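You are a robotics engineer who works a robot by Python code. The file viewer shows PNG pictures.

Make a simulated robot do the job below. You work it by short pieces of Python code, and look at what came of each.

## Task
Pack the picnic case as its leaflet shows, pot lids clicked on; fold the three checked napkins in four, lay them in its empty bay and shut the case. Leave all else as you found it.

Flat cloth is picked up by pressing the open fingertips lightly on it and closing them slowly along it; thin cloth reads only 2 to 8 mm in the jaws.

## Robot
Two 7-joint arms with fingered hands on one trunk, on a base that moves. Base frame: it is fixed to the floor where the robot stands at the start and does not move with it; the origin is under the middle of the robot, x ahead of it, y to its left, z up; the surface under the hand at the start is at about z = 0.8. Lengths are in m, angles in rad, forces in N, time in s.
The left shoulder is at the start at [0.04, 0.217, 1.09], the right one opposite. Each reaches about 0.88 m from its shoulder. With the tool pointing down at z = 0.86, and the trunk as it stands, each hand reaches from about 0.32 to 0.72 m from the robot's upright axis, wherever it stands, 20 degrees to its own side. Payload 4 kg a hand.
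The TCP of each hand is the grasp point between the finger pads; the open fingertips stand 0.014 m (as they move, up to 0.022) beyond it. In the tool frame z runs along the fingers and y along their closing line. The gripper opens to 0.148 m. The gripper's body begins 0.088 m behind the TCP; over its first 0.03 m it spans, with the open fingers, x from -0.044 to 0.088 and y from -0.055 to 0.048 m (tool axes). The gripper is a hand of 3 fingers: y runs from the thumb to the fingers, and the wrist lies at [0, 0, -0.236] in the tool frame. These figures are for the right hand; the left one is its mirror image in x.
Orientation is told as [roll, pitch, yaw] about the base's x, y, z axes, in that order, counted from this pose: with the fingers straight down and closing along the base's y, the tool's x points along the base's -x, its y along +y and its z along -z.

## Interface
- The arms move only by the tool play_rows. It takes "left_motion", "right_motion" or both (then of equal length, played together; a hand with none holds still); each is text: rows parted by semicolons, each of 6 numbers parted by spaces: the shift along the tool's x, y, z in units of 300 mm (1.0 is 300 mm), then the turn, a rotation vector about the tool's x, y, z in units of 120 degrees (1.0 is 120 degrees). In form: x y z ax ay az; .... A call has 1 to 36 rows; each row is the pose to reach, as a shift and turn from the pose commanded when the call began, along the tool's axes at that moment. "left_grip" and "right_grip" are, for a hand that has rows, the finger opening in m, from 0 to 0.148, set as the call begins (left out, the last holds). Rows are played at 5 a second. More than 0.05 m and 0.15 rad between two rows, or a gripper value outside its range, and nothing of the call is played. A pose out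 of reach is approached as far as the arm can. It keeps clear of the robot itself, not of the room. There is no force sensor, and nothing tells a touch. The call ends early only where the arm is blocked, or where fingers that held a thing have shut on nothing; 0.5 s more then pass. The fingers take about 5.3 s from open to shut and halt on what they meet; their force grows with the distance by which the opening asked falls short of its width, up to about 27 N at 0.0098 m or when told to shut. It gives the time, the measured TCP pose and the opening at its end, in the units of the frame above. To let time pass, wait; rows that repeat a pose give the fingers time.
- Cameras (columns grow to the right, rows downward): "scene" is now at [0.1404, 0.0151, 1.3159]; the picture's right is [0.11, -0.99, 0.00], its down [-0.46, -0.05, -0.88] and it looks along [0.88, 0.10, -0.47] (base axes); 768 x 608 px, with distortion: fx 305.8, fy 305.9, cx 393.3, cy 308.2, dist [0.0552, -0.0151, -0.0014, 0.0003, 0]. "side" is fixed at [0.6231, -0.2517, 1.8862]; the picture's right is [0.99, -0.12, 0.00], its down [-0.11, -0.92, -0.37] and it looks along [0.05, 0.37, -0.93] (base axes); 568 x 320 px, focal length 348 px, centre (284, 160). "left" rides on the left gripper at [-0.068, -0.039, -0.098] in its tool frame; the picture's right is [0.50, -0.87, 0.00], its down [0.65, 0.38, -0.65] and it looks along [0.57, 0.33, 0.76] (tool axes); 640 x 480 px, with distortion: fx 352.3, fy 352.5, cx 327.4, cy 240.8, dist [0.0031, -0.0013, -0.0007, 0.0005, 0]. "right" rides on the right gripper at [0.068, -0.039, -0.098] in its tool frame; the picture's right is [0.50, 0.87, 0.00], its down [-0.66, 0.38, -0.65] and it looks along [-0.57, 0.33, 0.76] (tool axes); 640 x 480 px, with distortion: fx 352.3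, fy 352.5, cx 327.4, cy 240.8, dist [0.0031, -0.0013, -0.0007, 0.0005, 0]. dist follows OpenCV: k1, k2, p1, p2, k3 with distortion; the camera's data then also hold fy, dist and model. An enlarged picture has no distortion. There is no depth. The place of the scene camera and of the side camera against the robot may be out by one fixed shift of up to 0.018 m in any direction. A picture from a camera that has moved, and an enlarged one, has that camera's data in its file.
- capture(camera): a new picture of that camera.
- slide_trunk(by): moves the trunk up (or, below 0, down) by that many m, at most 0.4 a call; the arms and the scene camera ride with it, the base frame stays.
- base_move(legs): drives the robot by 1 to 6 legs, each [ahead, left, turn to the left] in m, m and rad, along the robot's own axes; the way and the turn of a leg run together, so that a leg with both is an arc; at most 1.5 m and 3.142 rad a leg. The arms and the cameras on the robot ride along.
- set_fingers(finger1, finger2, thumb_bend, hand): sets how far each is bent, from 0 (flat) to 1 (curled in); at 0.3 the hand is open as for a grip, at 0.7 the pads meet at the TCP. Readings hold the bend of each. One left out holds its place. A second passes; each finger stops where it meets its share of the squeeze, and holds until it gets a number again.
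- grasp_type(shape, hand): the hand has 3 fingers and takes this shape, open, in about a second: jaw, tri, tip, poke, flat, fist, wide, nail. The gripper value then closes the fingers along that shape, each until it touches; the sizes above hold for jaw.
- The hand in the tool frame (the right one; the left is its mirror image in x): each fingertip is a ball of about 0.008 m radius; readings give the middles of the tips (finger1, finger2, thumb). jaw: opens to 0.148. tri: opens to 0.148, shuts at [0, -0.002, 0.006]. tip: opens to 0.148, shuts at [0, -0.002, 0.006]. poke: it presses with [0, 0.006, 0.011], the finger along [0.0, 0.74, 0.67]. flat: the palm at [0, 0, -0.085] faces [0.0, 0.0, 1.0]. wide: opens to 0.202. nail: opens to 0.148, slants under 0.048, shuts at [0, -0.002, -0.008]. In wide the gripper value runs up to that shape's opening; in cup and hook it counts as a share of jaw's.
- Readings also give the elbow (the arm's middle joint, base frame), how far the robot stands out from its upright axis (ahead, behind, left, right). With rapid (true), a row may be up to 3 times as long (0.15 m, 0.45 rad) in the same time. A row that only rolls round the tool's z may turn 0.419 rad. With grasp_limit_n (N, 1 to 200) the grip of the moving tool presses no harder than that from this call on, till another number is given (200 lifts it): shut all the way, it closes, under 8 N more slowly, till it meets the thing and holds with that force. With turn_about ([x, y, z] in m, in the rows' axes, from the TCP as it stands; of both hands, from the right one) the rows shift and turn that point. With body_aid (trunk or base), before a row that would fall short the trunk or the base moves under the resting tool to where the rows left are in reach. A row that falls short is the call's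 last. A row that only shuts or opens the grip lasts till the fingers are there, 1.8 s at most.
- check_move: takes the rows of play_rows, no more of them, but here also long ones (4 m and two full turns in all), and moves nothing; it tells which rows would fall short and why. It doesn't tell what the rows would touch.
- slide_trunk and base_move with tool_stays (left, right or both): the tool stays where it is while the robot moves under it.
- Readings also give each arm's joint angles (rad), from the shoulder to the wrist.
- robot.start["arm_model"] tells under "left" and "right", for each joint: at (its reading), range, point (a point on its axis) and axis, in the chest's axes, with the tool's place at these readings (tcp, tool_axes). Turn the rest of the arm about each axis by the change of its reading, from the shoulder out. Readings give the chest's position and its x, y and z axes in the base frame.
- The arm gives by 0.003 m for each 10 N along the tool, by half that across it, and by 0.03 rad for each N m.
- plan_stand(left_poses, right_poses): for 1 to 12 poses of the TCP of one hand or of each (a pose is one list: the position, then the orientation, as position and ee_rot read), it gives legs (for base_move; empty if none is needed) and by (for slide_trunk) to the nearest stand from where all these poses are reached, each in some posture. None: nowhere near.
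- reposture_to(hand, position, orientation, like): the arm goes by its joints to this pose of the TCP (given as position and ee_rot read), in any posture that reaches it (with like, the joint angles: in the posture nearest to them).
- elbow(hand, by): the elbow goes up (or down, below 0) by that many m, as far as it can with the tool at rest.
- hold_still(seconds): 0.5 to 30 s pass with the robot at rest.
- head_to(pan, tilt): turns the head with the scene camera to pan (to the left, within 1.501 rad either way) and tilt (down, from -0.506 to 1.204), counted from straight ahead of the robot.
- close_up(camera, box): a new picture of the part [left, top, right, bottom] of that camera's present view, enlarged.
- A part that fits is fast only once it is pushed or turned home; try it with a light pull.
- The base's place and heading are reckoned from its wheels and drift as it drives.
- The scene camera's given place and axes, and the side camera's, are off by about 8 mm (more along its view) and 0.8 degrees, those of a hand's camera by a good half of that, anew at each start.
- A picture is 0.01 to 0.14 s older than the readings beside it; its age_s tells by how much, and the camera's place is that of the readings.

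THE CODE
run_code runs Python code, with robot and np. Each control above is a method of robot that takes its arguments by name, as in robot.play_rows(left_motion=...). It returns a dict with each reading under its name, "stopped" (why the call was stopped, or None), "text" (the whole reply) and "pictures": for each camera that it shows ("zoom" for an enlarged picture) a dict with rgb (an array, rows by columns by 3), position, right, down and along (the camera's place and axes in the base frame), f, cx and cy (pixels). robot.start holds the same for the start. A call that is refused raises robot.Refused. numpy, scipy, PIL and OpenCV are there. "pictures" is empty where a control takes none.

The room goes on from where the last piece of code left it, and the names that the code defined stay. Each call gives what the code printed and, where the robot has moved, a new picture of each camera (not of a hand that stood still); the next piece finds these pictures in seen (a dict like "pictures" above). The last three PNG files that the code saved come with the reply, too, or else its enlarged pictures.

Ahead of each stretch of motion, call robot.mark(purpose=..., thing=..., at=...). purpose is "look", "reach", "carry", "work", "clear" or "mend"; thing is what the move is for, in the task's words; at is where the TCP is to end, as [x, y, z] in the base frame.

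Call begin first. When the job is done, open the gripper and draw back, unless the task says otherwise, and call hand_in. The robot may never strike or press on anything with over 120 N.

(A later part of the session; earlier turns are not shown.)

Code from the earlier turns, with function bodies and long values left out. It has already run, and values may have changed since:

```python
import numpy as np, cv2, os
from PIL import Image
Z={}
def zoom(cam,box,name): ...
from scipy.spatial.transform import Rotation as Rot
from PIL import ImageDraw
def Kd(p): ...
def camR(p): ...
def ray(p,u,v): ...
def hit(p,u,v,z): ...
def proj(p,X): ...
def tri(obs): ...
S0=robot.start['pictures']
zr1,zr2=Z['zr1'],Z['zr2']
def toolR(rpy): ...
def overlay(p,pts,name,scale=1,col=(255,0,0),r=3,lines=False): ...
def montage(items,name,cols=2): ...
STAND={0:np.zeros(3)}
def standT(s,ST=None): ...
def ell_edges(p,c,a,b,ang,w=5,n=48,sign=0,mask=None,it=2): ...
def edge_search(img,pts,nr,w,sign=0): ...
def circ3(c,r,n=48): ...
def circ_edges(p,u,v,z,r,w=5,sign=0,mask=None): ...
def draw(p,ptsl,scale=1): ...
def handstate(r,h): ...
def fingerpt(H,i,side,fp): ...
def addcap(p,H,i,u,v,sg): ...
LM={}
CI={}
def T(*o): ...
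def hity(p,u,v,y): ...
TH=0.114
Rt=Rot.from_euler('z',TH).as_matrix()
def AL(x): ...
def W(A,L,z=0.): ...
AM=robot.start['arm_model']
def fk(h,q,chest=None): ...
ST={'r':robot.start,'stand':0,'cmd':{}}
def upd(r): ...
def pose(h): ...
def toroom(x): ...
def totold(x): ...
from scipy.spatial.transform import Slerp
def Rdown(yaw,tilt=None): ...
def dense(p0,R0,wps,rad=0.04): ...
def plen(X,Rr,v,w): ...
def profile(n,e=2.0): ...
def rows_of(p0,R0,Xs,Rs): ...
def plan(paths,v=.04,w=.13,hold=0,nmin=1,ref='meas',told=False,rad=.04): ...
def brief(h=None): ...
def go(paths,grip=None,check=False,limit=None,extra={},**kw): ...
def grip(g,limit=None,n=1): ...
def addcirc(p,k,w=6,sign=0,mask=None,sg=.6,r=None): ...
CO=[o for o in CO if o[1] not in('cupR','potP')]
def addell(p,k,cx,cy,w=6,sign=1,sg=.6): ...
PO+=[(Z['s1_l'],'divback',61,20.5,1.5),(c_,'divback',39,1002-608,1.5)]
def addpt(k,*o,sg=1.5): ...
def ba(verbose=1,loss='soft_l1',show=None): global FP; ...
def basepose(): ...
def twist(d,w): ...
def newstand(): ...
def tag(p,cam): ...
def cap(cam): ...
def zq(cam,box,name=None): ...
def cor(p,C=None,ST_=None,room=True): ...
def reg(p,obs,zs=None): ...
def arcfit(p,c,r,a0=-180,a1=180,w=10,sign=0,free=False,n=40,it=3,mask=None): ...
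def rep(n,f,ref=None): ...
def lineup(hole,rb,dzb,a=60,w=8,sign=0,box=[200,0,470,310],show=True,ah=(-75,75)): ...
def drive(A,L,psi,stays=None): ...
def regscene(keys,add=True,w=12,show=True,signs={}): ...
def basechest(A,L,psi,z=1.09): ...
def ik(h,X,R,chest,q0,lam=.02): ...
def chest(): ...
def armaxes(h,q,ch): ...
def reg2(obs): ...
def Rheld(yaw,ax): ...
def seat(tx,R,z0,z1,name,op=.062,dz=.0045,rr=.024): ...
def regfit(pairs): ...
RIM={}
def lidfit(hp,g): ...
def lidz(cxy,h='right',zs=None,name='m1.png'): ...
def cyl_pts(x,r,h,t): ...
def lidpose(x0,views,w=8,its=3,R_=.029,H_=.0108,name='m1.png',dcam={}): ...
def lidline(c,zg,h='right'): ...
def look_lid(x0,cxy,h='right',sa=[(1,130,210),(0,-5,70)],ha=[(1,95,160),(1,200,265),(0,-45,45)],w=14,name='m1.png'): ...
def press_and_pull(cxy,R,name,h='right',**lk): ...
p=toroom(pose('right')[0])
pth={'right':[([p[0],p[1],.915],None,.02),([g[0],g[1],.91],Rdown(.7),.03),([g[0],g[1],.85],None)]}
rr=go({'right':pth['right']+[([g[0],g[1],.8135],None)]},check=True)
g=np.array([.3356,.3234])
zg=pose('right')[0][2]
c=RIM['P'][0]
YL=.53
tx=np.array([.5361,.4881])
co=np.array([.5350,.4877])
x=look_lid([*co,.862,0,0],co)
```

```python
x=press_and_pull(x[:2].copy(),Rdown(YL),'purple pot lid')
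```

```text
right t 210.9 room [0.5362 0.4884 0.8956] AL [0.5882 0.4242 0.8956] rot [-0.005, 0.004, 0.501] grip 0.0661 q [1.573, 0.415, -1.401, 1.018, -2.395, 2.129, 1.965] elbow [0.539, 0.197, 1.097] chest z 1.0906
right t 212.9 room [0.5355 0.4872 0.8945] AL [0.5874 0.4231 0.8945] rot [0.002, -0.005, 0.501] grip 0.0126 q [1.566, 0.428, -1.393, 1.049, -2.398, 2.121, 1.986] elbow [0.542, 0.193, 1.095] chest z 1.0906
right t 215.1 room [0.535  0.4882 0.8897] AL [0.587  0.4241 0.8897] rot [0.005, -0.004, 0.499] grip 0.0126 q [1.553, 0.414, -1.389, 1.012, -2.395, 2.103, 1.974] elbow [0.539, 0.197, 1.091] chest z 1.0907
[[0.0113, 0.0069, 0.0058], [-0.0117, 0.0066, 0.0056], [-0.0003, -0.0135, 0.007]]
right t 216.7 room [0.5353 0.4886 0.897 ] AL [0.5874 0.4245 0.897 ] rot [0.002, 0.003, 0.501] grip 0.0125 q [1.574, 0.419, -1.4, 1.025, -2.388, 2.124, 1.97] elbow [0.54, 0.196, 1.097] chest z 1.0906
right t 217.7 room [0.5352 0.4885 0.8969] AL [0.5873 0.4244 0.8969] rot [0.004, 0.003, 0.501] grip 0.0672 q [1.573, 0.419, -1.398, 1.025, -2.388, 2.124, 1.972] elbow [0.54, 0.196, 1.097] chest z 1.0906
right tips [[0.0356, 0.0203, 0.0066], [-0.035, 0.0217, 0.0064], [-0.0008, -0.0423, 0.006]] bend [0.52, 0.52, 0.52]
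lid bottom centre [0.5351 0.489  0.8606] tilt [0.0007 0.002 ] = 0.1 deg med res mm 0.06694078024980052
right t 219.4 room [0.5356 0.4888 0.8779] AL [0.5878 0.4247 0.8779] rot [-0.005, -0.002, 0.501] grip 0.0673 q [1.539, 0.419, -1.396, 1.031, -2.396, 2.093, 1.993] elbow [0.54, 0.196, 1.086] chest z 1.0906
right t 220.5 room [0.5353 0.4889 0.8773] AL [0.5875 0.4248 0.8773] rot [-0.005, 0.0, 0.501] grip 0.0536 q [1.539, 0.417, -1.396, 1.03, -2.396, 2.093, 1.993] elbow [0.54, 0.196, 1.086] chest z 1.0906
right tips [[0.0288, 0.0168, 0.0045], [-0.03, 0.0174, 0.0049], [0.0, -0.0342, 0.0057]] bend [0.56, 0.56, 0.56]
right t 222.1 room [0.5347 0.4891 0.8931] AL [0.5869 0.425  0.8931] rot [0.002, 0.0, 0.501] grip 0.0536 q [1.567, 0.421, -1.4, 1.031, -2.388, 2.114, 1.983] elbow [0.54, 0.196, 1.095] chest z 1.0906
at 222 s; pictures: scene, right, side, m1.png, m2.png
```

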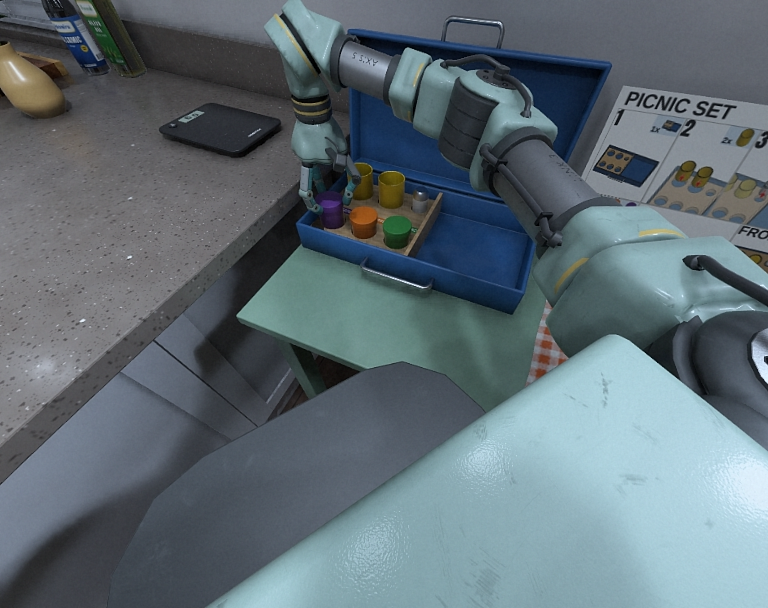

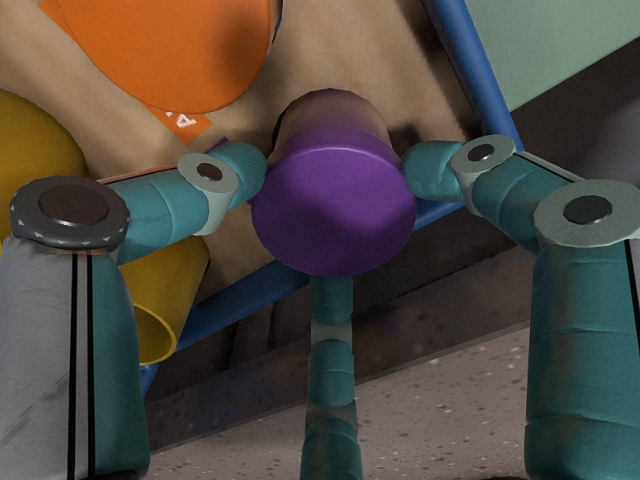

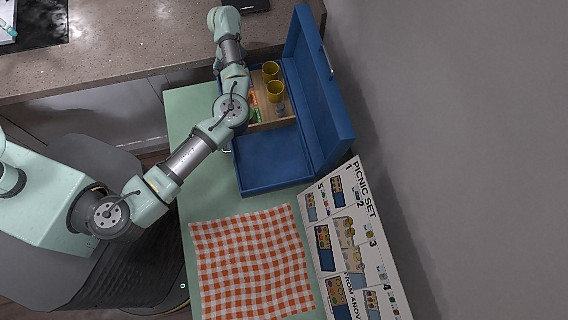

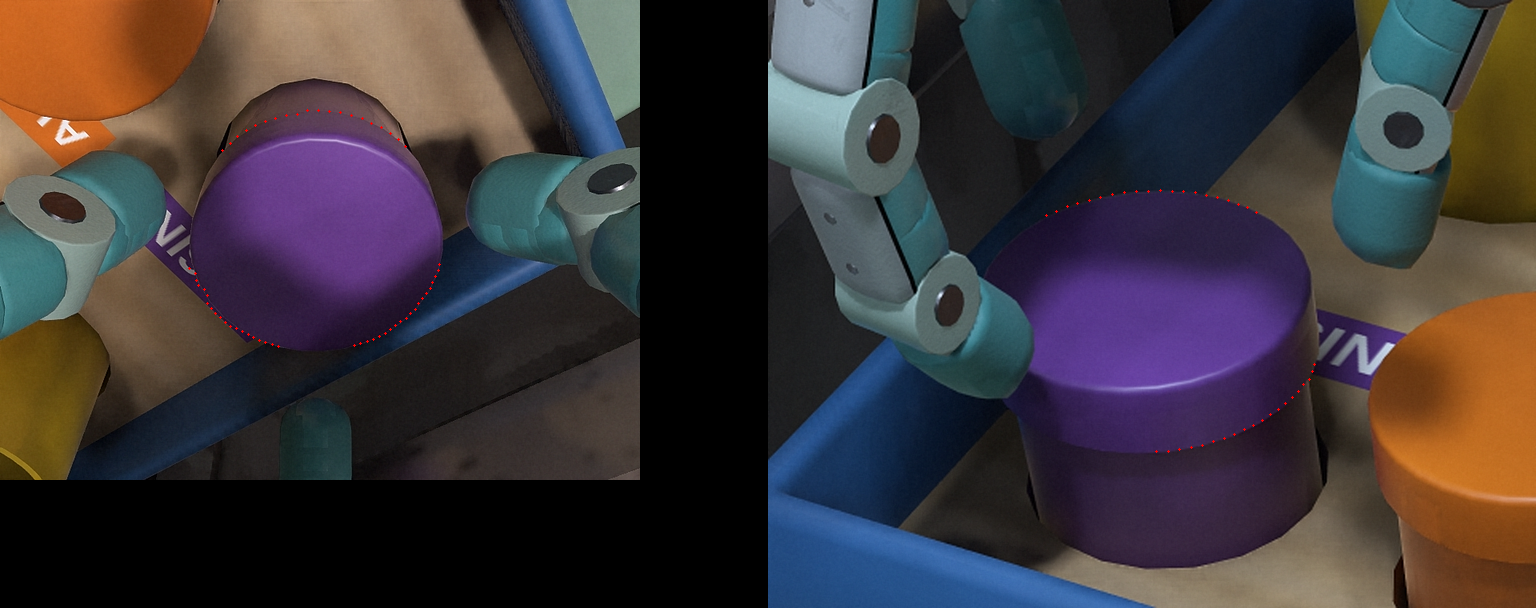

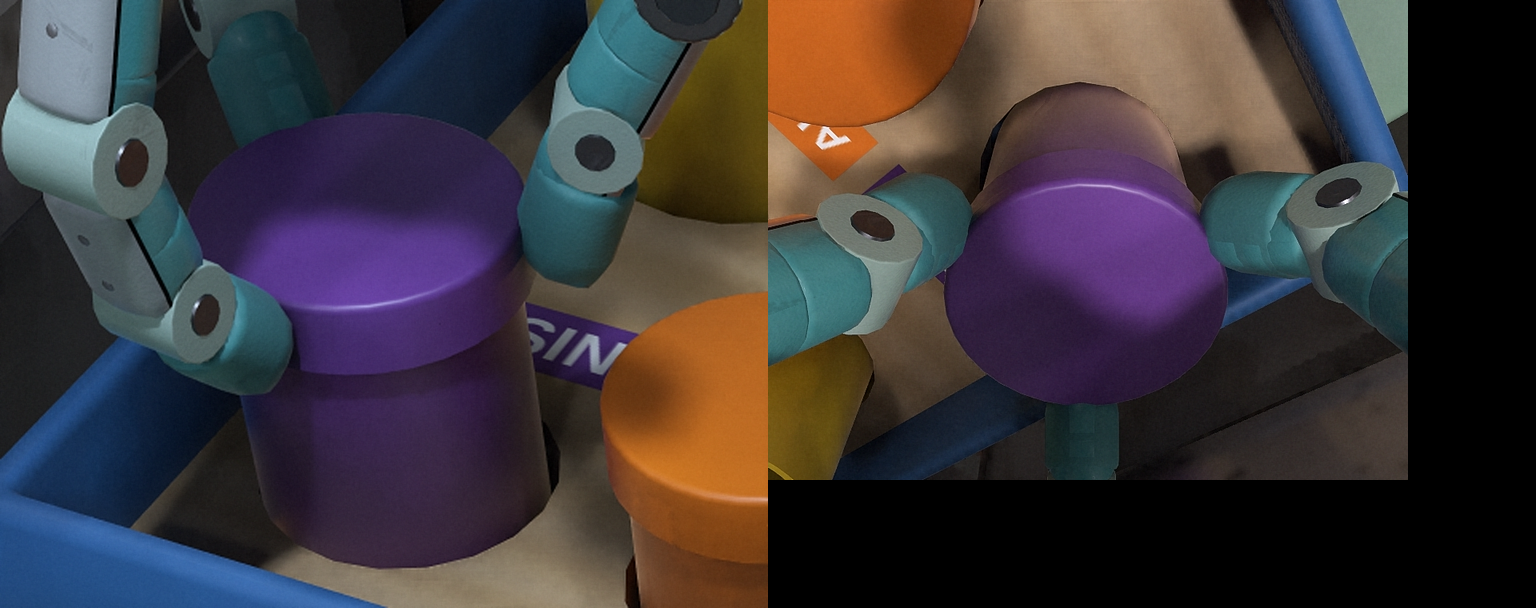

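```python
r=go({'right':[([x[0],x[1],.8775],Rdown(YL),0)]},v=.006)
robot.mark(purpose='clear',thing='purple pot lid',at=[float(x[0]),float(x[1]),.93])
r=grip({'right':.066})
def drive(*wps,stays=None):
    if np.isscalar(wps[0]): wps=[wps]
    p,a0=basepose();legs=[]
    for A,L,psi in wps:
        d=Rot.from_euler('z',-a0).as_matrix()@(W(A,L)-p);w=TH+psi-a0;legs.append([*map(float,twist(d[:2],w)),float(w)]);p,a0=W(A,L),TH+psi
    print('legs',np.round(legs,3).tolist())
    r=upd(robot.base_move(legs=legs,**({'tool_stays':stays} if stays else {})));newstand()
    p,a=basepose();print('base AL',AL(p),'psi',a-TH,r['robot x, y, heading']);brief();return r
def before_drive(X,R,stand):
    """pose to take now so that after the drive the hand is at X,R"""
    p,a0=basepose();A,L,psi=stand;Q=Rot.from_euler('z',a0-(TH+psi)).as_matrix();return p+Q@(np.array(X)-W(A,L)),Q@R
def Rt_(yaw,leanA=0,leanL=0):
    """tool down; yaw from the table's axes; the wrist leans toward +A / +L by these angles (deg)"""
    v=W(np.radians(leanA),np.radians(leanL));return Rdown(TH+yaw,np.cross([0,0,1.],v))
sd=zq('side',[170,185,330,320],'nap_sd');Image.fromarray(sd['rgb']).resize((1420,800),Image.LANCZOS).save('m1.png')
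SN=(.02,-.10,0)
XR,RR=before_drive(W(.385,-.32,.93),Rt_(.75),SN);XL,RL=before_drive(W(.385,-.05,.95),Rt_(np.pi-.75),SN)
print(AL(XR),AL(XL))
p=toroom(pose('right')[0]);pl,Rl=pose('left')
Rmid=Slerp([0,1],Rot.from_matrix([Rl,RL]))(.5).as_matrix()
pth={'right':[([p[0],p[1],.93],None,.03),(XR,RR)],'left':[((toroom(pl)+XL)/2+[0,0,.05],Rmid,.1),(XL,RL)]}
go(pth,check=True)
```

```text
right t 223.4 room [0.5351 0.4885 0.8777] AL [0.5872 0.4244 0.8777] rot [0.002, 0.002, 0.501] grip 0.0535 q [1.538, 0.424, -1.393, 1.04, -2.391, 2.087, 2.0] elbow [0.541, 0.194, 1.085] chest z 1.0906
right t 224.6 room [0.5352 0.4884 0.8779] AL [0.5872 0.4243 0.8779] rot [0.002, 0.0, 0.501] grip 0.0657 q [1.538, 0.424, -1.393, 1.04, -2.391, 2.087, 2.0] elbow [0.541, 0.194, 1.085] chest z 1.0906
right tips [[0.0356, 0.0205, 0.0061], [-0.0347, 0.0203, 0.0058], [0.0003, -0.0404, 0.0052]] bend [0.53, 0.53, 0.52]
[0.4435 0.2026 0.93  ] [0.2234 0.359  0.95  ]
21 rows: left hand would fall short: row 17, 18, 19, 20, 21 (row 17: joint 1, 2 at its end (1 is at the shoulder); short by 0.019 m and 0.087 rad; another posture of the arm reaches the last pose; with body_aid the robot looks for a place from which the rows are in reach)
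left fingertips at the last pose, as now bent (base frame): [[0.14, 0.32, 0.945], [0.276, 0.36, 0.945], [0.173, 0.458, 0.945]]
right fingertips at the last pose, as now bent (base frame): [[0.417, 0.206, 0.924], [0.402, 0.274, 0.924], [0.469, 0.253, 0.924]]
at 225 s; pictures: scene, right, side, m1.png
```

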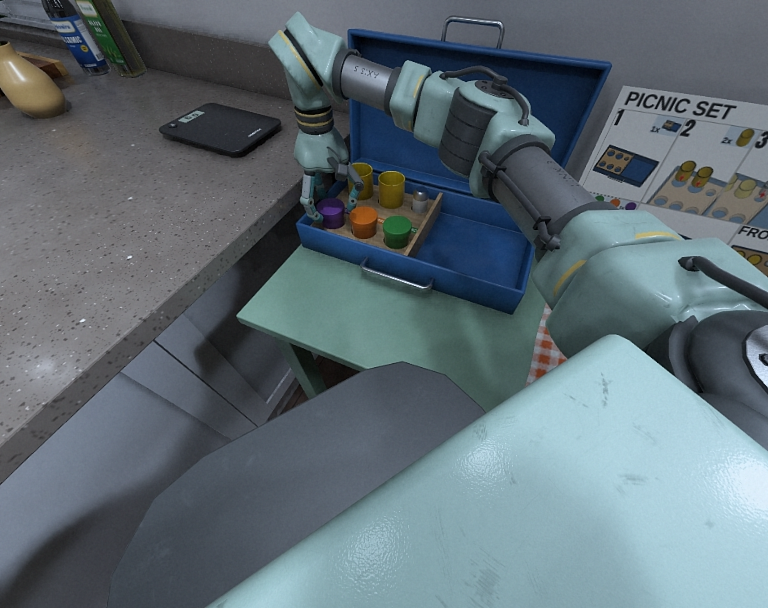

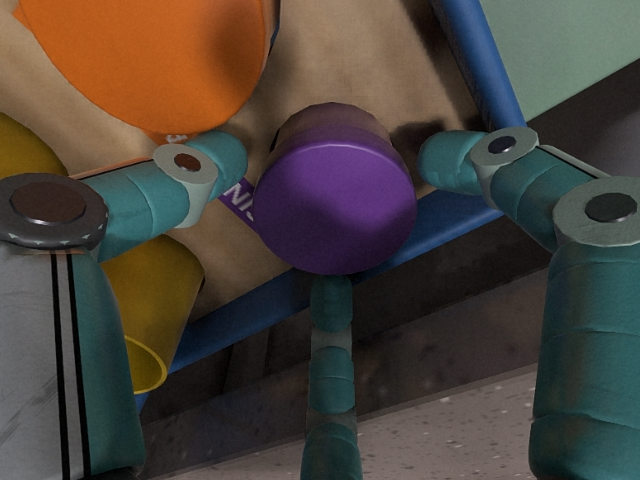

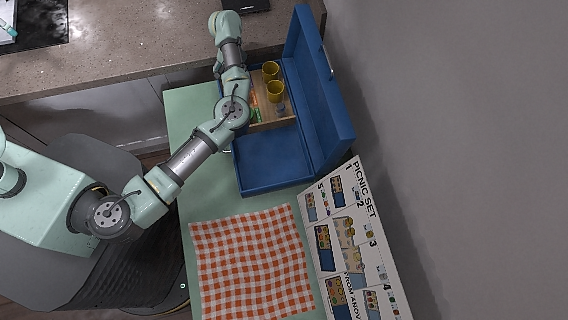

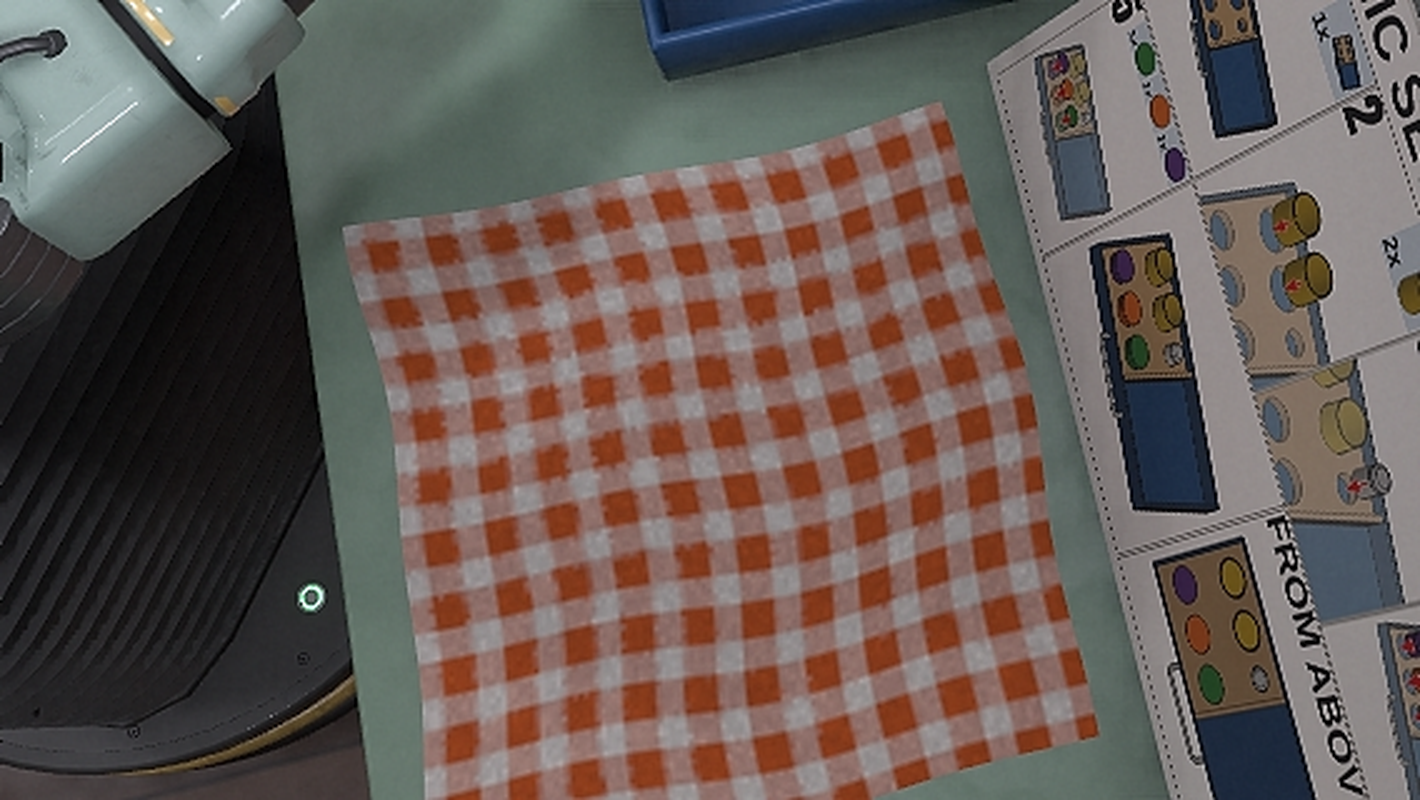

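```python
rng=np.random.default_rng(0)
ch=basechest(*SN)
XL0,RL0=W(.385,-.05,1.0),Rt_(np.pi-.75)
lo,hi=np.array(AM['left']['range']).T
sols=[]
for q5,q6,q7 in [(a,b,c) for a in(-2.4,-1,1,2.4) for b in(-2.2,2.2) for c in(-2,0,2)]:
    q,e,pts=ik('left',XL0,RL0,ch,np.array([1.6,.5,1.3,2.1,q5,q6,q7]),lam=.003)
    if e<.002 and not any(np.abs(q-s).max()<.4 for s in sols): sols.append(q);print(q.round(2),AL(pts[3]))
print('right')
for q5,q6,q7 in [(a,b,c) for a in(-2.4,-1,1,2.4) for b in(-2.2,2.2) for c in(2,)]:
    q,e,pts=ik('right',W(.385,-.15,1.0),Rt_(.75),ch,np.array([1.6,.5,-1.3,2.1,q5,q6,q7]),lam=.003)
    if e<.002: print(q.round(2),AL(pts[3]))
```

```text
[ 1.54  0.28 -1.02  2.05 -2.62  2.86  1.35] [0.4177 0.1912 1.0984]
[ 1.69  0.34 -1.2   2.05 -2.18  2.39  1.68] [0.4085 0.213  1.1441]
[ 1.85  0.39 -1.41  2.05  2.63 -2.08  0.09] [0.3933 0.2262 1.1938]
[ 1.63  0.32 -1.13  2.05  2.86 -2.53  0.48] [0.4127 0.2057 1.1265]
right
[ 1.72  0.35 -1.25  2.04 -2.11  2.32  1.72] [ 0.4061 -0.4166  1.1548]
[ 1.94  0.39 -1.52  2.04 -1.8   1.93  1.86] [ 0.3834 -0.4289  1.2199]
[ 1.66  0.33 -1.17  2.04  2.82 -2.46  0.42] [ 0.4111 -0.4093  1.135 ]
[ 2.4   0.29 -2.08  2.04 -1.25  1.3   1.83] [ 0.3114 -0.3966  1.3444]
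[ 1.63  0.32 -1.13  2.04  2.86 -2.54  0.48] [ 0.4131 -0.4056  1.1262]
at 225 s; pictures: none, as the robot has not moved
```

```python
def rpy_of(R): return Rot.from_matrix(R@np.diag([-1.,1,-1])).as_euler('xyz')
def repost(h,X,R,like):
    Rs,_=standT(ST['stand']);r=upd(robot.reposture_to(hand=h,position=[float(v) for v in totold(X)],orientation=[float(v) for v in rpy_of(Rs.T@R)],like=[float(v) for v in like]));ST['cmd'].pop(h,None);brief(h);return r
XR,RR=before_drive(W(.385,-.32,.95),Rt_(.75),SN)
robot.mark(purpose='reach',thing='orange checked napkin',at=[float(v) for v in W(.37,-.325,.815)])
r=go({'right':[([p[0],p[1],.94],None,.03),(XR,RR)]},grip={'right':.045})
r=drive((.025,-.03,.6),SN)
r=upd(robot.head_to(pan=-0.2,tilt=0.85))
```

```text
right t 228.0 room [0.4175 0.2519 0.9497] AL [0.4434 0.2027 0.9497] rot [-0.002, 0.002, 1.787] grip 0.0454 q [1.684, 0.885, -1.347, 2.255, -2.098, 2.204, 1.44] elbow [0.614, 0.042, 1.127] chest z 1.0905
legs [[-0.064, -0.025, -0.353], [-0.026, -0.066, -0.6]]
base AL [ 0.0155 -0.105   0.    ] psi -0.01003175182941668 [0.0286, -0.0994, 0.075]
left t 231.3 room [0.3571 0.3042 1.1531] AL [0.3894 0.2616 1.1531] rot [-0.002, 0.004, 0.075] grip 0.1478 q [-0.173, 2.327, 0.513, 1.728, -1.48, 2.047, -1.794] elbow [0.104, 0.381, 1.344] chest z 1.0905
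right t 231.3 room [ 0.4184 -0.2794  0.9504] AL [ 0.3839 -0.3252  0.9504] rot [-0.002, 0.004, 0.827] grip 0.0454 q [1.684, 0.883, -1.346, 2.251, -2.096, 2.204, 1.44] elbow [0.356, -0.556, 1.127] chest z 1.0905
at 233 s; pictures: scene, right, left, side
```

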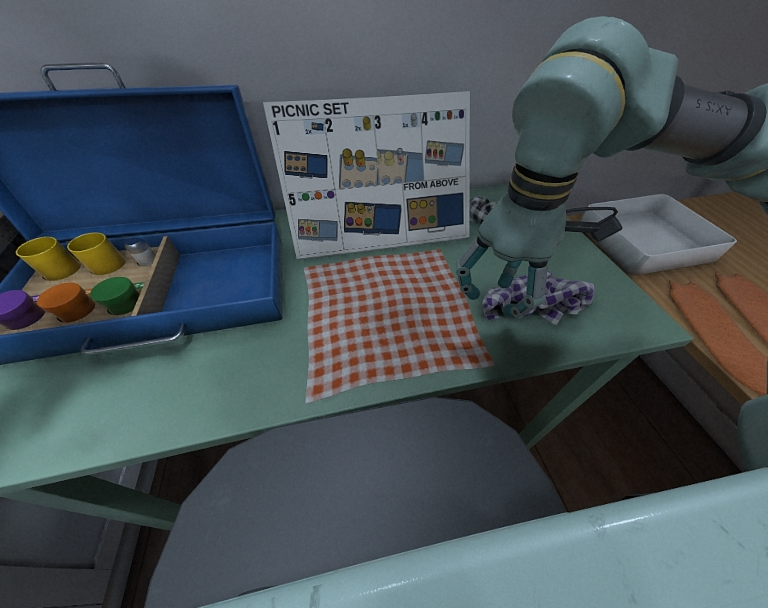

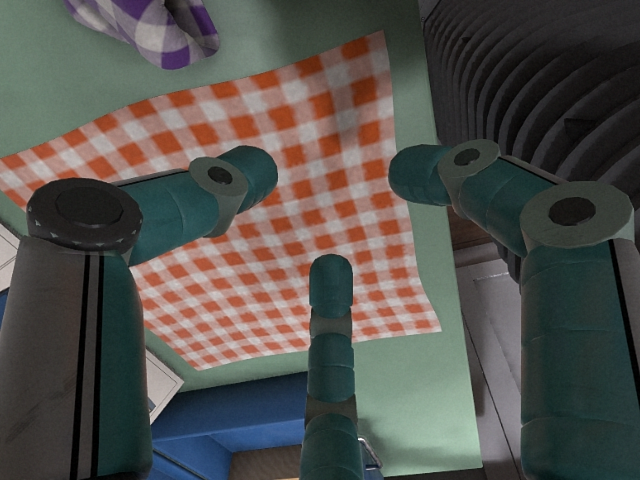

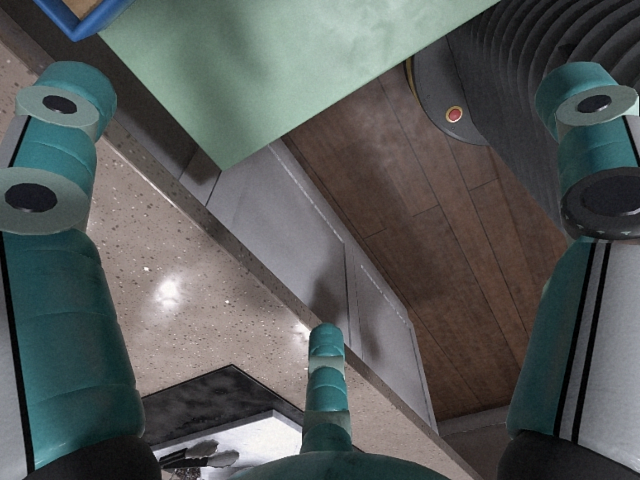

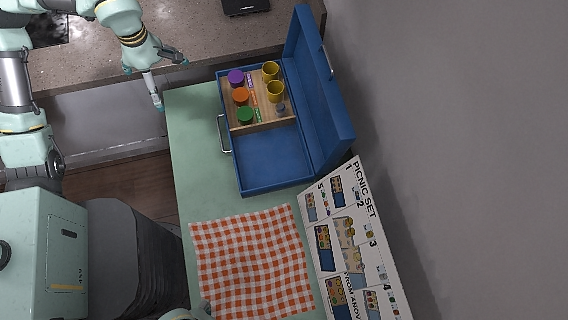

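```python
a=zq('scene',[130,190,330,350]);b=zq('scene',[280,200,520,410]);lf=cap('left');rf=cap('right')
keys=['leafBR','caseFRtop','caseFRbot','divback','napBL']
montage([draw(a,[proj(cor(a),np.array([LM[k] for k in keys]))]),draw(b,[proj(cor(b),np.array([LM[k] for k in keys]))])],'m1.png')
print(proj(cor(lf),LM['tablecorner']))
```

```text
[[221.3039 166.247 ]]
at 233 s; pictures: m1.png
```

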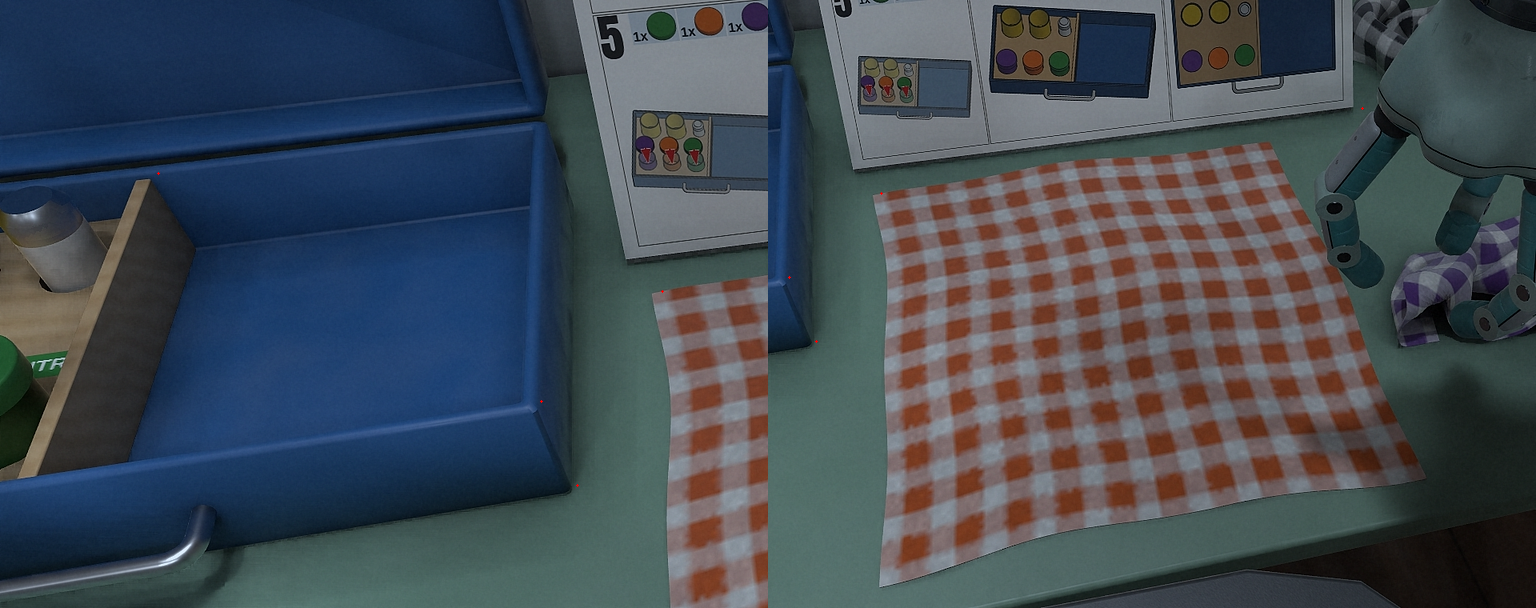

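```python
reg2([(a,'divback',143,180),(a,'caseFRtop',534,409),(a,'caseFRbot',571,490),(a,'napBL',652,293),(b,'leafBR',1353-768,107),(lf,'tablecorner',225,171)])
sd=Z['nap_sd']
PO[:]=[o for o in PO if o[1]!='napBR']
PO+=[(a,'divback',143,180,1.5),(a,'caseFRtop',534,409,2.5),(a,'caseFRbot',571,490,2),(a,'napBL',652,293,1.2),(b,'leafBR',1353-768,107,1.5),(lf,'tablecorner',225,171,1.),(rf,'napBL',196,370,1.),(sd,'napBL',941/2.5-.3,102/2.5-.3,1.)]
addpt('napFL',(b,880-768,586),(rf,441,331),(sd,343/2.5-.3,227/2.5-.3),(S0['scene'],414.5,552),sg=1.)
addpt('napFR',(b,1425-768,478),(rf,383,30),(zr2,332,578),sg=1.)
addpt('napBR',(b,1270-768,142),(sd,1099/2.5-.3,736/2.5-.3),(Z['s1_r'],141,378),sg=1.)
keep={s:STAND[s].copy() for s in STAND}
used={o[0].get('stand',0) for o in PO+CO}
for s in list(STAND):
    if s not in used and s!=0: del STAND[s]
ba(1,show=['napFL','napFR','napBL','napBR','leafBR','holeP','holeS'])
for s in keep: STAND.setdefault(s,keep[s])
def ortho(p,A=(.3,.75),L=(-.45,.05),z=.802,res=.0008,grid=.05,pts=None):
    q=cor(p);a_=np.arange(A[1],A[0],-res);l_=np.arange(L[1],L[0],-res);LL,AA=np.meshgrid(l_,a_)
    X=np.stack([AA,LL,z+0*AA],-1).reshape(-1,3)@Rt.T
    Xc=(X-q['position'])@camR(q).T;K,d=Kd(q);xn=Xc[:,:2]/np.maximum(Xc[:,2:],1e-3);r2=(xn**2).sum(1)
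    f=1+d[0]*r2+d[1]*r2**2;xd=xn[:,0]*f+2*d[2]*xn[:,0]*xn[:,1]+d[3]*(r2+2*xn[:,0]**2);yd=xn[:,1]*f+d[2]*(r2+2*xn[:,1]**2)+2*d[3]*xn[:,0]*xn[:,1]
    u=np.where(r2<3,K[0,0]*xd+K[0,2],-9).reshape(AA.shape).astype(np.float32);v=(K[1,1]*yd+K[1,2]).reshape(AA.shape).astype(np.float32)
    img=cv2.remap(p['rgb'],u,v,cv2.INTER_CUBIC);img=np.clip(img.astype(float)*min(2.,200/max(60,np.percentile(img,98))),0,255).astype(np.uint8)
    im=Image.fromarray(img);dr=ImageDraw.Draw(im)
    for x_ in np.arange(np.ceil(A[0]/grid)*grid,A[1],grid):
        y=(A[1]-x_)/res;dr.text((2,y-5),'%.2f'%x_,fill=(255,255,0))
        for y_ in np.arange(np.ceil(L[0]/grid)*grid,L[1],grid):
            x=(L[1]-y_)/res;dr.line([x-3,y,x+3,y],fill=(255,255,0));dr.line([x,y-3,x,y+3],fill=(255,255,0))
    for y_ in np.arange(np.ceil(L[0]/grid)*grid,L[1],grid): dr.text(((L[1]-y_)/res-12,2),'%.2f'%y_,fill=(255,255,0))
    for P_ in (pts if pts is not None else []):
        x,y=(L[1]-P_[1])/res,(A[1]-P_[0])/res;dr.ellipse([x-4,y-4,x+4,y+4],outline=(0,255,255))
    return im
montage([ortho(b),ortho(rf)],'m1.png')
```

```text
stand 8 [-0.0024 -0.0002  0.015 ] [ 0.13  0.3  -0.19 -0.79 -0.38  0.17  0.3   0.35  0.3  -0.25  0.03  0.15]
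cost 30.1166111064863
{'scene': array([-0.0054,  0.012 , -0.0075,  0.013 , -0.0042,  0.0097]), 'side': array([-0.0056, -0.0085,  0.0002, -0.    , -0.003 ,  0.0025]), 'left': array([-0.0009,  0.0019, -0.0003, -0.0044, -0.002 , -0.0007]), 'right': array([-0.    ,  0.001 ,  0.005 ,  0.0009,  0.0064,  0.0037]), 'shift': array([-0.0077,  0.0015, -0.0045]), 'srot': array([-0.0007, -0.0022,  0.0012]), 'wshift': array([0., 0., 0.])} [-0.0035  0.0203  0.0086  0.0003] {0: array([0., 0., 0.]), 1: array([ 0.0027, -0.0016,  0.0097]), 2: array([ 0.002 , -0.0017,  0.0071]), 7: array([ 0.,  0., -0.]), 8: array([-0.0028, -0.0015,  0.016 ])}
leafBR [ 0.74   -0.3611  0.8012] [ 0.6941 -0.443   0.8012]
napBL [0.6655 0.0416 0.7998] [ 0.6659 -0.0344  0.7998]
napBR [ 0.7012 -0.2809  0.7987] [ 0.6647 -0.3588  0.7987]
napFL [0.3431 0.0117 0.8007] [ 0.3422 -0.0274  0.8007]
napFR [ 0.3791 -0.3084  0.7998] [ 0.3416 -0.3495  0.7998]
holeP [0.5358 0.4893 0.8353 0.0273] [0.588  0.4252 0.8353]
holeS [0.6736 0.3487 0.8352 0.0183] [0.7089 0.2698 0.8352]
at 233 s; pictures: m1.png
```

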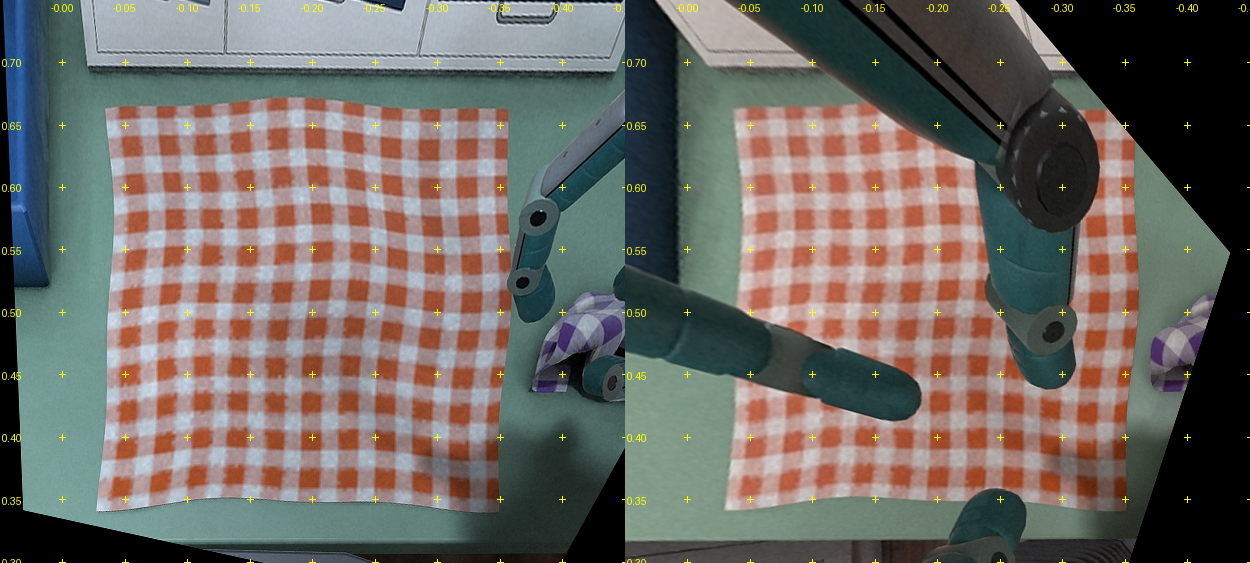

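```python
YN=1.31
cFL,cFR,cBL,cBR=[AL(LM[k])[:2] for k in('napFL','napFR','napBL','napBR')]
gL=cFL+[.02,-.02];gR=cFR+[.02,.02]
q,e,pts=ik('left',W(*gL,1.0),Rt_(np.pi-YN),chest(),np.array([1.72,.35,-1.25,2.04,-2.11,2.32,1.3]));print(q,e)
robot.mark(purpose='reach',thing='orange checked napkin',at=[float(v) for v in W(*gL,.815)])
r=repost('left',W(*gL,1.0),Rt_(np.pi-YN),q)
pth={'left':[(W(*gL,.86),Rt_(np.pi-YN))],'right':[(W(*gR,.86),Rt_(YN))]}
go({h:w+[(np.r_[w[0][0][:2],.815],None)] for h,w in pth.items()},check=True)
```

```text
[ 1.7209  0.3878 -1.2177  2.1383 -2.0744  2.3149  1.2543] 1.6643033209981932e-06
Traceback (most recent call last):
  File "code79", line 7, in <module>
    r=repost('left',W(*gL,1.0),Rt_(np.pi-YN),q)
  File "code76", line 4, in repost
    Rs,_=standT(ST['stand']);r=upd(robot.reposture_to(hand=h,position=[float(v) for v in totold(X)],orientation=[float(v) for v in rpy_of(Rs.T@R)],like=[float(v) for v in like]));ST['cmd'].pop(h,None);brief(h);return r
                                   ~~~~~~~~~~~~~~~~~~^^^^^^^^^^^^^^^^^^^^^^^^^^^^^^^^^^^^^^^^^^^^^^^^^^^^^^^^^^^^^^^^^^^^^^^^^^^^^^^^^^^^^^^^^^^^^^^^^^^^^^^^^^^^^^^^^^^^^^^^^^^^
Refused: it found no way there; nothing moved
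at 233 s; pictures: scene, side
```

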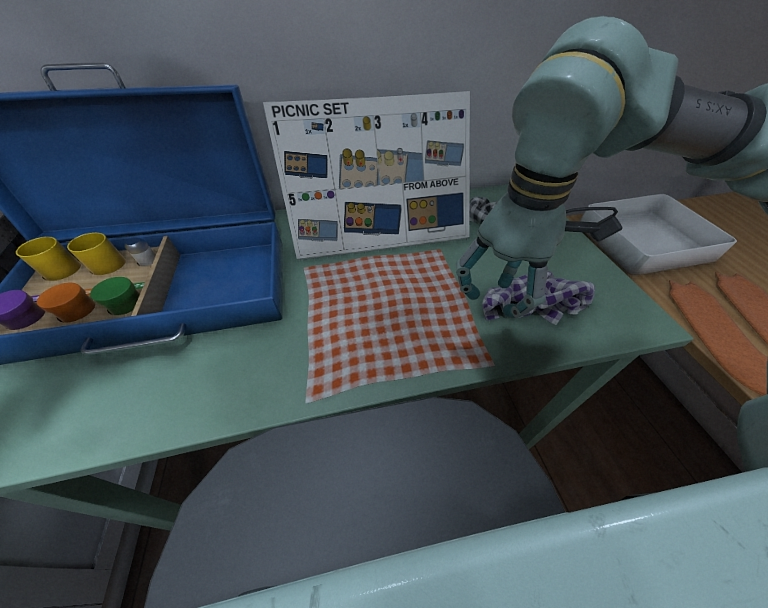

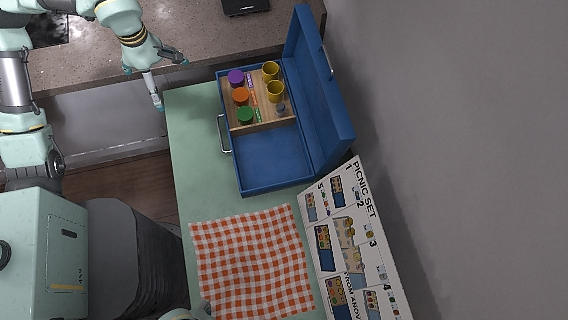

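```python
q0=np.array(ST['r']['left_joint angles']);ch=chest();t0=fk('left',q0,ch)[0]
def jpath(q1):
    T_=[fk('left',q0+(q1-q0)*s,ch) for s in np.linspace(0,1,21)];X=np.array([t[0] for t in T_]);E=np.array([t[2][3] for t in T_]);Wr=np.array([t[2][5] for t in T_])
    d=X[-1]-X[0];u=np.clip((X-X[0])@d/(d@d+1e-9),0,1);dev=np.linalg.norm(X-X[0]-u[:,None]*d,axis=1).max()
    return dev,min(X[0,2],X[-1,2])-X[:,2].min(),AL(X),AL(E),AL(Wr)
res=[]
for A in(.3,.37,.45):
 for L in(-.047,.05,.15,.25,.35):
  for z in(1.0,1.1):
   for yaw in(np.pi-YN,1.0):
    for seed in([1.72,.35,-1.25,2.04,-2.11,2.32,1.3],[1.9,1.,-1.5,2.04,-1.8,2.,.3]):
     q,e,pts=ik('left',W(A,L,z),Rt_(yaw),ch,np.array(seed),lam=.01)
     if e<.002:
        dev,sink,X,E,Wr=jpath(q);res.append((round(dev,3),round(sink,3),A,L,z,round(yaw,2),q.round(2),X[:,1].max().round(2),X[:,0].max().round(2),E[:,2].min().round(2)))
res.sort(key=lambda t:t[0])
for t in res[:12]: print(t)
for L in(-.047,.05,.15): print([t for t in res if t[3]==L][:2])
```

```text
(np.float64(0.101), np.float64(0.042), 0.3, -0.047, 1.1, 1.83, array([ 2.14,  0.41, -1.31,  2.11, -1.56,  2.07,  1.4 ]), np.float64(0.32), np.float64(0.39), np.float64(1.06))
(np.float64(0.101), np.float64(0.042), 0.3, -0.047, 1.1, 1.0, array([ 2.14,  0.41, -1.3 ,  2.11, -1.57,  2.07,  0.57]), np.float64(0.32), np.float64(0.39), np.float64(1.06))
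(np.float64(0.101), np.float64(0.0), 0.3, 0.35, 1.0, 1.0, array([ 1.66,  1.59, -1.11,  2.15, -2.41,  2.72, -1.08]), np.float64(0.4), np.float64(0.39), np.float64(1.11))
(np.float64(0.102), np.float64(0.001), 0.3, 0.35, 1.0, 1.83, array([ 1.68,  1.59, -1.14,  2.15, -2.42,  2.72, -0.25]), np.float64(0.4), np.float64(0.39), np.float64(1.11))
(np.float64(0.108), np.float64(0.003), 0.3, 0.35, 1.0, 1.0, array([ 1.88,  1.59, -1.34,  2.15, -2.43,  2.73, -1.09]), np.float64(0.4), np.float64(0.39), np.float64(1.1))
(np.float64(0.109), np.float64(0.038), 0.3, 0.05, 1.1, 1.83, array([ 2.18,  0.71, -1.33,  2.23, -1.56,  2.17,  1.17]), np.float64(0.32), np.float64(0.39), np.float64(1.08))
(np.float64(0.109), np.float64(0.038), 0.3, 0.05, 1.1, 1.0, array([ 2.18,  0.71, -1.33,  2.23, -1.57,  2.17,  0.34]), np.float64(0.32), np.float64(0.39), np.float64(1.08))
(np.float64(0.109), np.float64(0.003), 0.3, 0.35, 1.0, 1.83, array([ 1.91,  1.59, -1.36,  2.15, -2.43,  2.74, -0.26]), np.float64(0.4), np.float64(0.39), np.float64(1.1))
(np.float64(0.111), np.float64(0.089), 0.37, 0.35, 1.1, 1.0, array([ 2.8 ,  1.23, -2.3 ,  1.76, -2.16,  2.56, -1.1 ]), np.float64(0.41), np.float64(0.39), np.float64(1.1))
(np.float64(0.112), np.float64(0.054), 0.3, -0.047, 1.1, 1.0, array([ 1.96,  0.34, -1.07,  2.11, -1.8 ,  2.37,  0.53]), np.float64(0.32), np.float64(0.39), np.float64(1.04))
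(np.float64(0.113), np.float64(0.051), 0.3, 0.25, 1.1, 1.83, array([ 2.49,  1.26, -1.71,  2.14, -2.04,  2.69,  0.16]), np.float64(0.36), np.float64(0.39), np.float64(1.11))
(np.float64(0.113), np.float64(0.05), 0.3, 0.25, 1.1, 1.0, array([ 2.47,  1.26, -1.69,  2.14, -2.05,  2.71, -0.68]), np.float64(0.36), np.float64(0.39), np.float64(1.11))
[(np.float64(0.101), np.float64(0.042), 0.3, -0.047, 1.1, 1.83, array([ 2.14,  0.41, -1.31,  2.11, -1.56,  2.07,  1.4 ]), np.float64(0.32), np.float64(0.39), np.float64(1.06)), (np.float64(0.101), np.float64(0.042), 0.3, -0.047, 1.1, 1.0, array([ 2.14,  0.41, -1.3 ,  2.11, -1.57,  2.07,  0.57]), np.float64(0.32), np.float64(0.39), np.float64(1.06))]
[(np.float64(0.109), np.float64(0.038), 0.3, 0.05, 1.1, 1.83, array([ 2.18,  0.71, -1.33,  2.23, -1.56,  2.17,  1.17]), np.float64(0.32), np.float64(0.39), np.float64(1.08)), (np.float64(0.109), np.float64(0.038), 0.3, 0.05, 1.1, 1.0, array([ 2.18,  0.71, -1.33,  2.23, -1.57,  2.17,  0.34]), np.float64(0.32), np.float64(0.39), np.float64(1.08))]
[(np.float64(0.121), np.float64(0.006), 0.3, 0.15, 1.0, 1.83, array([ 1.76,  1.05, -1.13,  2.47, -1.9 ,  2.36,  0.92]), np.float64(0.32), np.float64(0.39), np.float64(1.09)), (np.float64(0.122), np.float64(0.006), 0.3, 0.15, 1.0, 1.0, array([ 1.82,  1.07, -1.21,  2.47, -1.86,  2.3 ,  0.11]), np.float64(0.32), np.float64(0.39), np.float64(1.09))]
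at 233 s; pictures: none, as the robot has not moved
```

```python
done=False
for A,L,z in[(.37,.0,1.0),(.37,.05,1.0),(.37,.1,1.0),(.35,.15,1.0),(.35,.25,1.0),(.3,.35,1.0)]:
    q,e,pts=ik('left',W(A,L,z),Rt_(np.pi-YN),ch,np.array([1.85,.8,-1.3,2.1,-1.9,2.2,1.]),lam=.01)
    dev,sink,X,E,Wr=jpath(q);print(A,L,z,q.round(2),round(dev,3),round(sink,3))
    try:
        r=repost('left',W(A,L,z),Rt_(np.pi-YN),q);done=True;break
    except robot.Refused as ex: print('refused',ex)
if done:
    pth={'left':[(W(*gL,.97),Rt_(np.pi-YN),.08),(W(*gL,.86),None)],'right':[(W(*gR,.86),Rt_(YN))]}
    go({h:w+[(np.r_[w[-1][0][:2],.815],None)] for h,w in pth.items()},check=True)
```

```text
0.37 0.0 1.0 [ 1.8   0.55 -1.32  2.18 -1.96  2.18  1.2 ] 0.152 0.024
refused it found no way there; nothing moved
0.37 0.05 1.0 [ 1.82  0.71 -1.33  2.23 -1.94  2.2   1.09] 0.149 0.021
left t 237.9 room [0.3627 0.0917 0.9989] AL [0.3708 0.0498 0.9989] rot [0.003, 0.0, 1.927] grip 0.1478 q [1.82, 0.707, -1.325, 2.238, -1.939, 2.199, 1.101] elbow [0.322, 0.356, 1.172] chest z 1.0907
9 rows: every row is in reach
left fingertips at the last pose, as now bent (base frame): [[0.304, 0.042, 0.81], [0.355, -0.091, 0.81], [0.445, 0.019, 0.81]]
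right fingertips at the last pose, as now bent (base frame): [[0.377, -0.313, 0.809], [0.385, -0.262, 0.809], [0.425, -0.295, 0.809]]
at 238 s; pictures: scene, left, side
```

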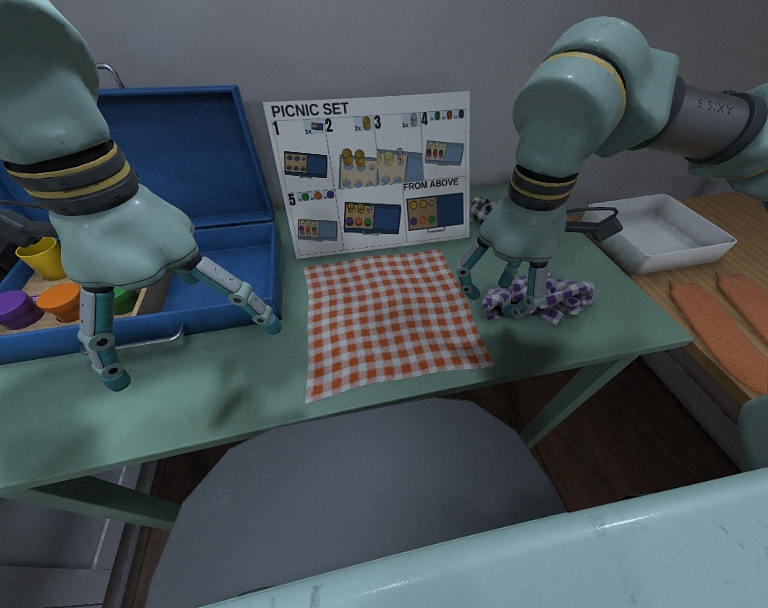

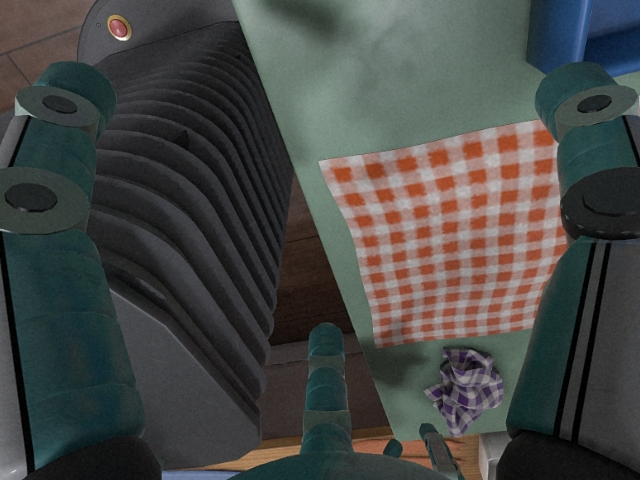

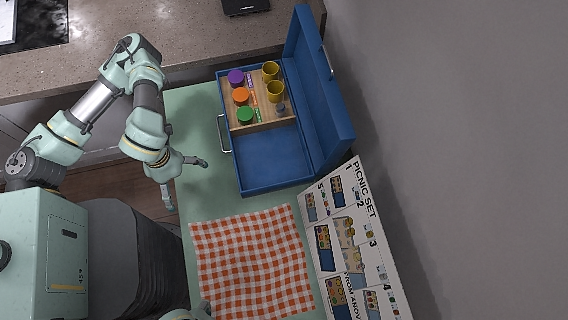

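```python
lf=cap('left');print(AL(hit(cor(lf),319,161,.8005)),cFL,AL(hit(cor(lf),376,348,.8005)),cFR)
pth={'left':[(W(*gL,.95),Rt_(np.pi-YN),.08),(W(*gL,.835),None)],'right':[(W(*gR,.90),Rt_(YN),.05),(W(*gR,.835),None)]}
r=go(pth,grip={'left':.04,'right':.04},v=.015)
def tipsAL(h):
    p,R=pose(h);return AL(toroom(p+np.array(ST['r'][h+'_fingertips'])@R.T))
def handviews(name='m1.png',box=[170,40,490,320],marks=None,hs=('left','right')):
    ims=[]
    for h in hs:
        p=zq(h,box);Z['last_'+h]=p;t=tipsAL(h);t[:,2]=.801
        ims.append(draw(p,[proj(cor(p),np.array([circ3(W(*x),.004,12) for x in t]).reshape(-1,3))]) if marks else p['rgb'])
    montage(ims,name)
handviews(marks=True);print(tipsAL('left'),tipsAL('right'))
```

```text
[ 0.3408 -0.0257  0.8005] [ 0.3422 -0.0274] [ 0.3381 -0.3472  0.8005] [ 0.3416 -0.3495]
left t 242.6 room [ 0.3648 -0.0055  0.8358] AL [ 0.3618 -0.047   0.8358] rot [-0.004, 0.0, 1.936] grip 0.0403 q [1.482, 0.422, -1.538, 2.265, -2.295, 1.986, 1.477] elbow [0.387, 0.268, 1.062] chest z 1.0907
right t 242.6 room [ 0.3971 -0.2852  0.8346] AL [ 0.3621 -0.3286  0.8346] rot [0.002, 0.002, 1.41] grip 0.0395 q [1.475, 0.922, -1.527, 2.374, -2.269, 1.941, 1.054] elbow [0.349, -0.565, 1.069] chest z 1.0907
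[[ 0.3423 -0.0273  0.8308]
 [ 0.3544 -0.0737  0.8308]
 [ 0.3892 -0.0404  0.8295]] [[ 0.3415 -0.3487  0.8292]
 [ 0.3538 -0.3024  0.8288]
 [ 0.3885 -0.3354  0.8295]]
at 243 s; pictures: scene, right, left, side, m1.png
```

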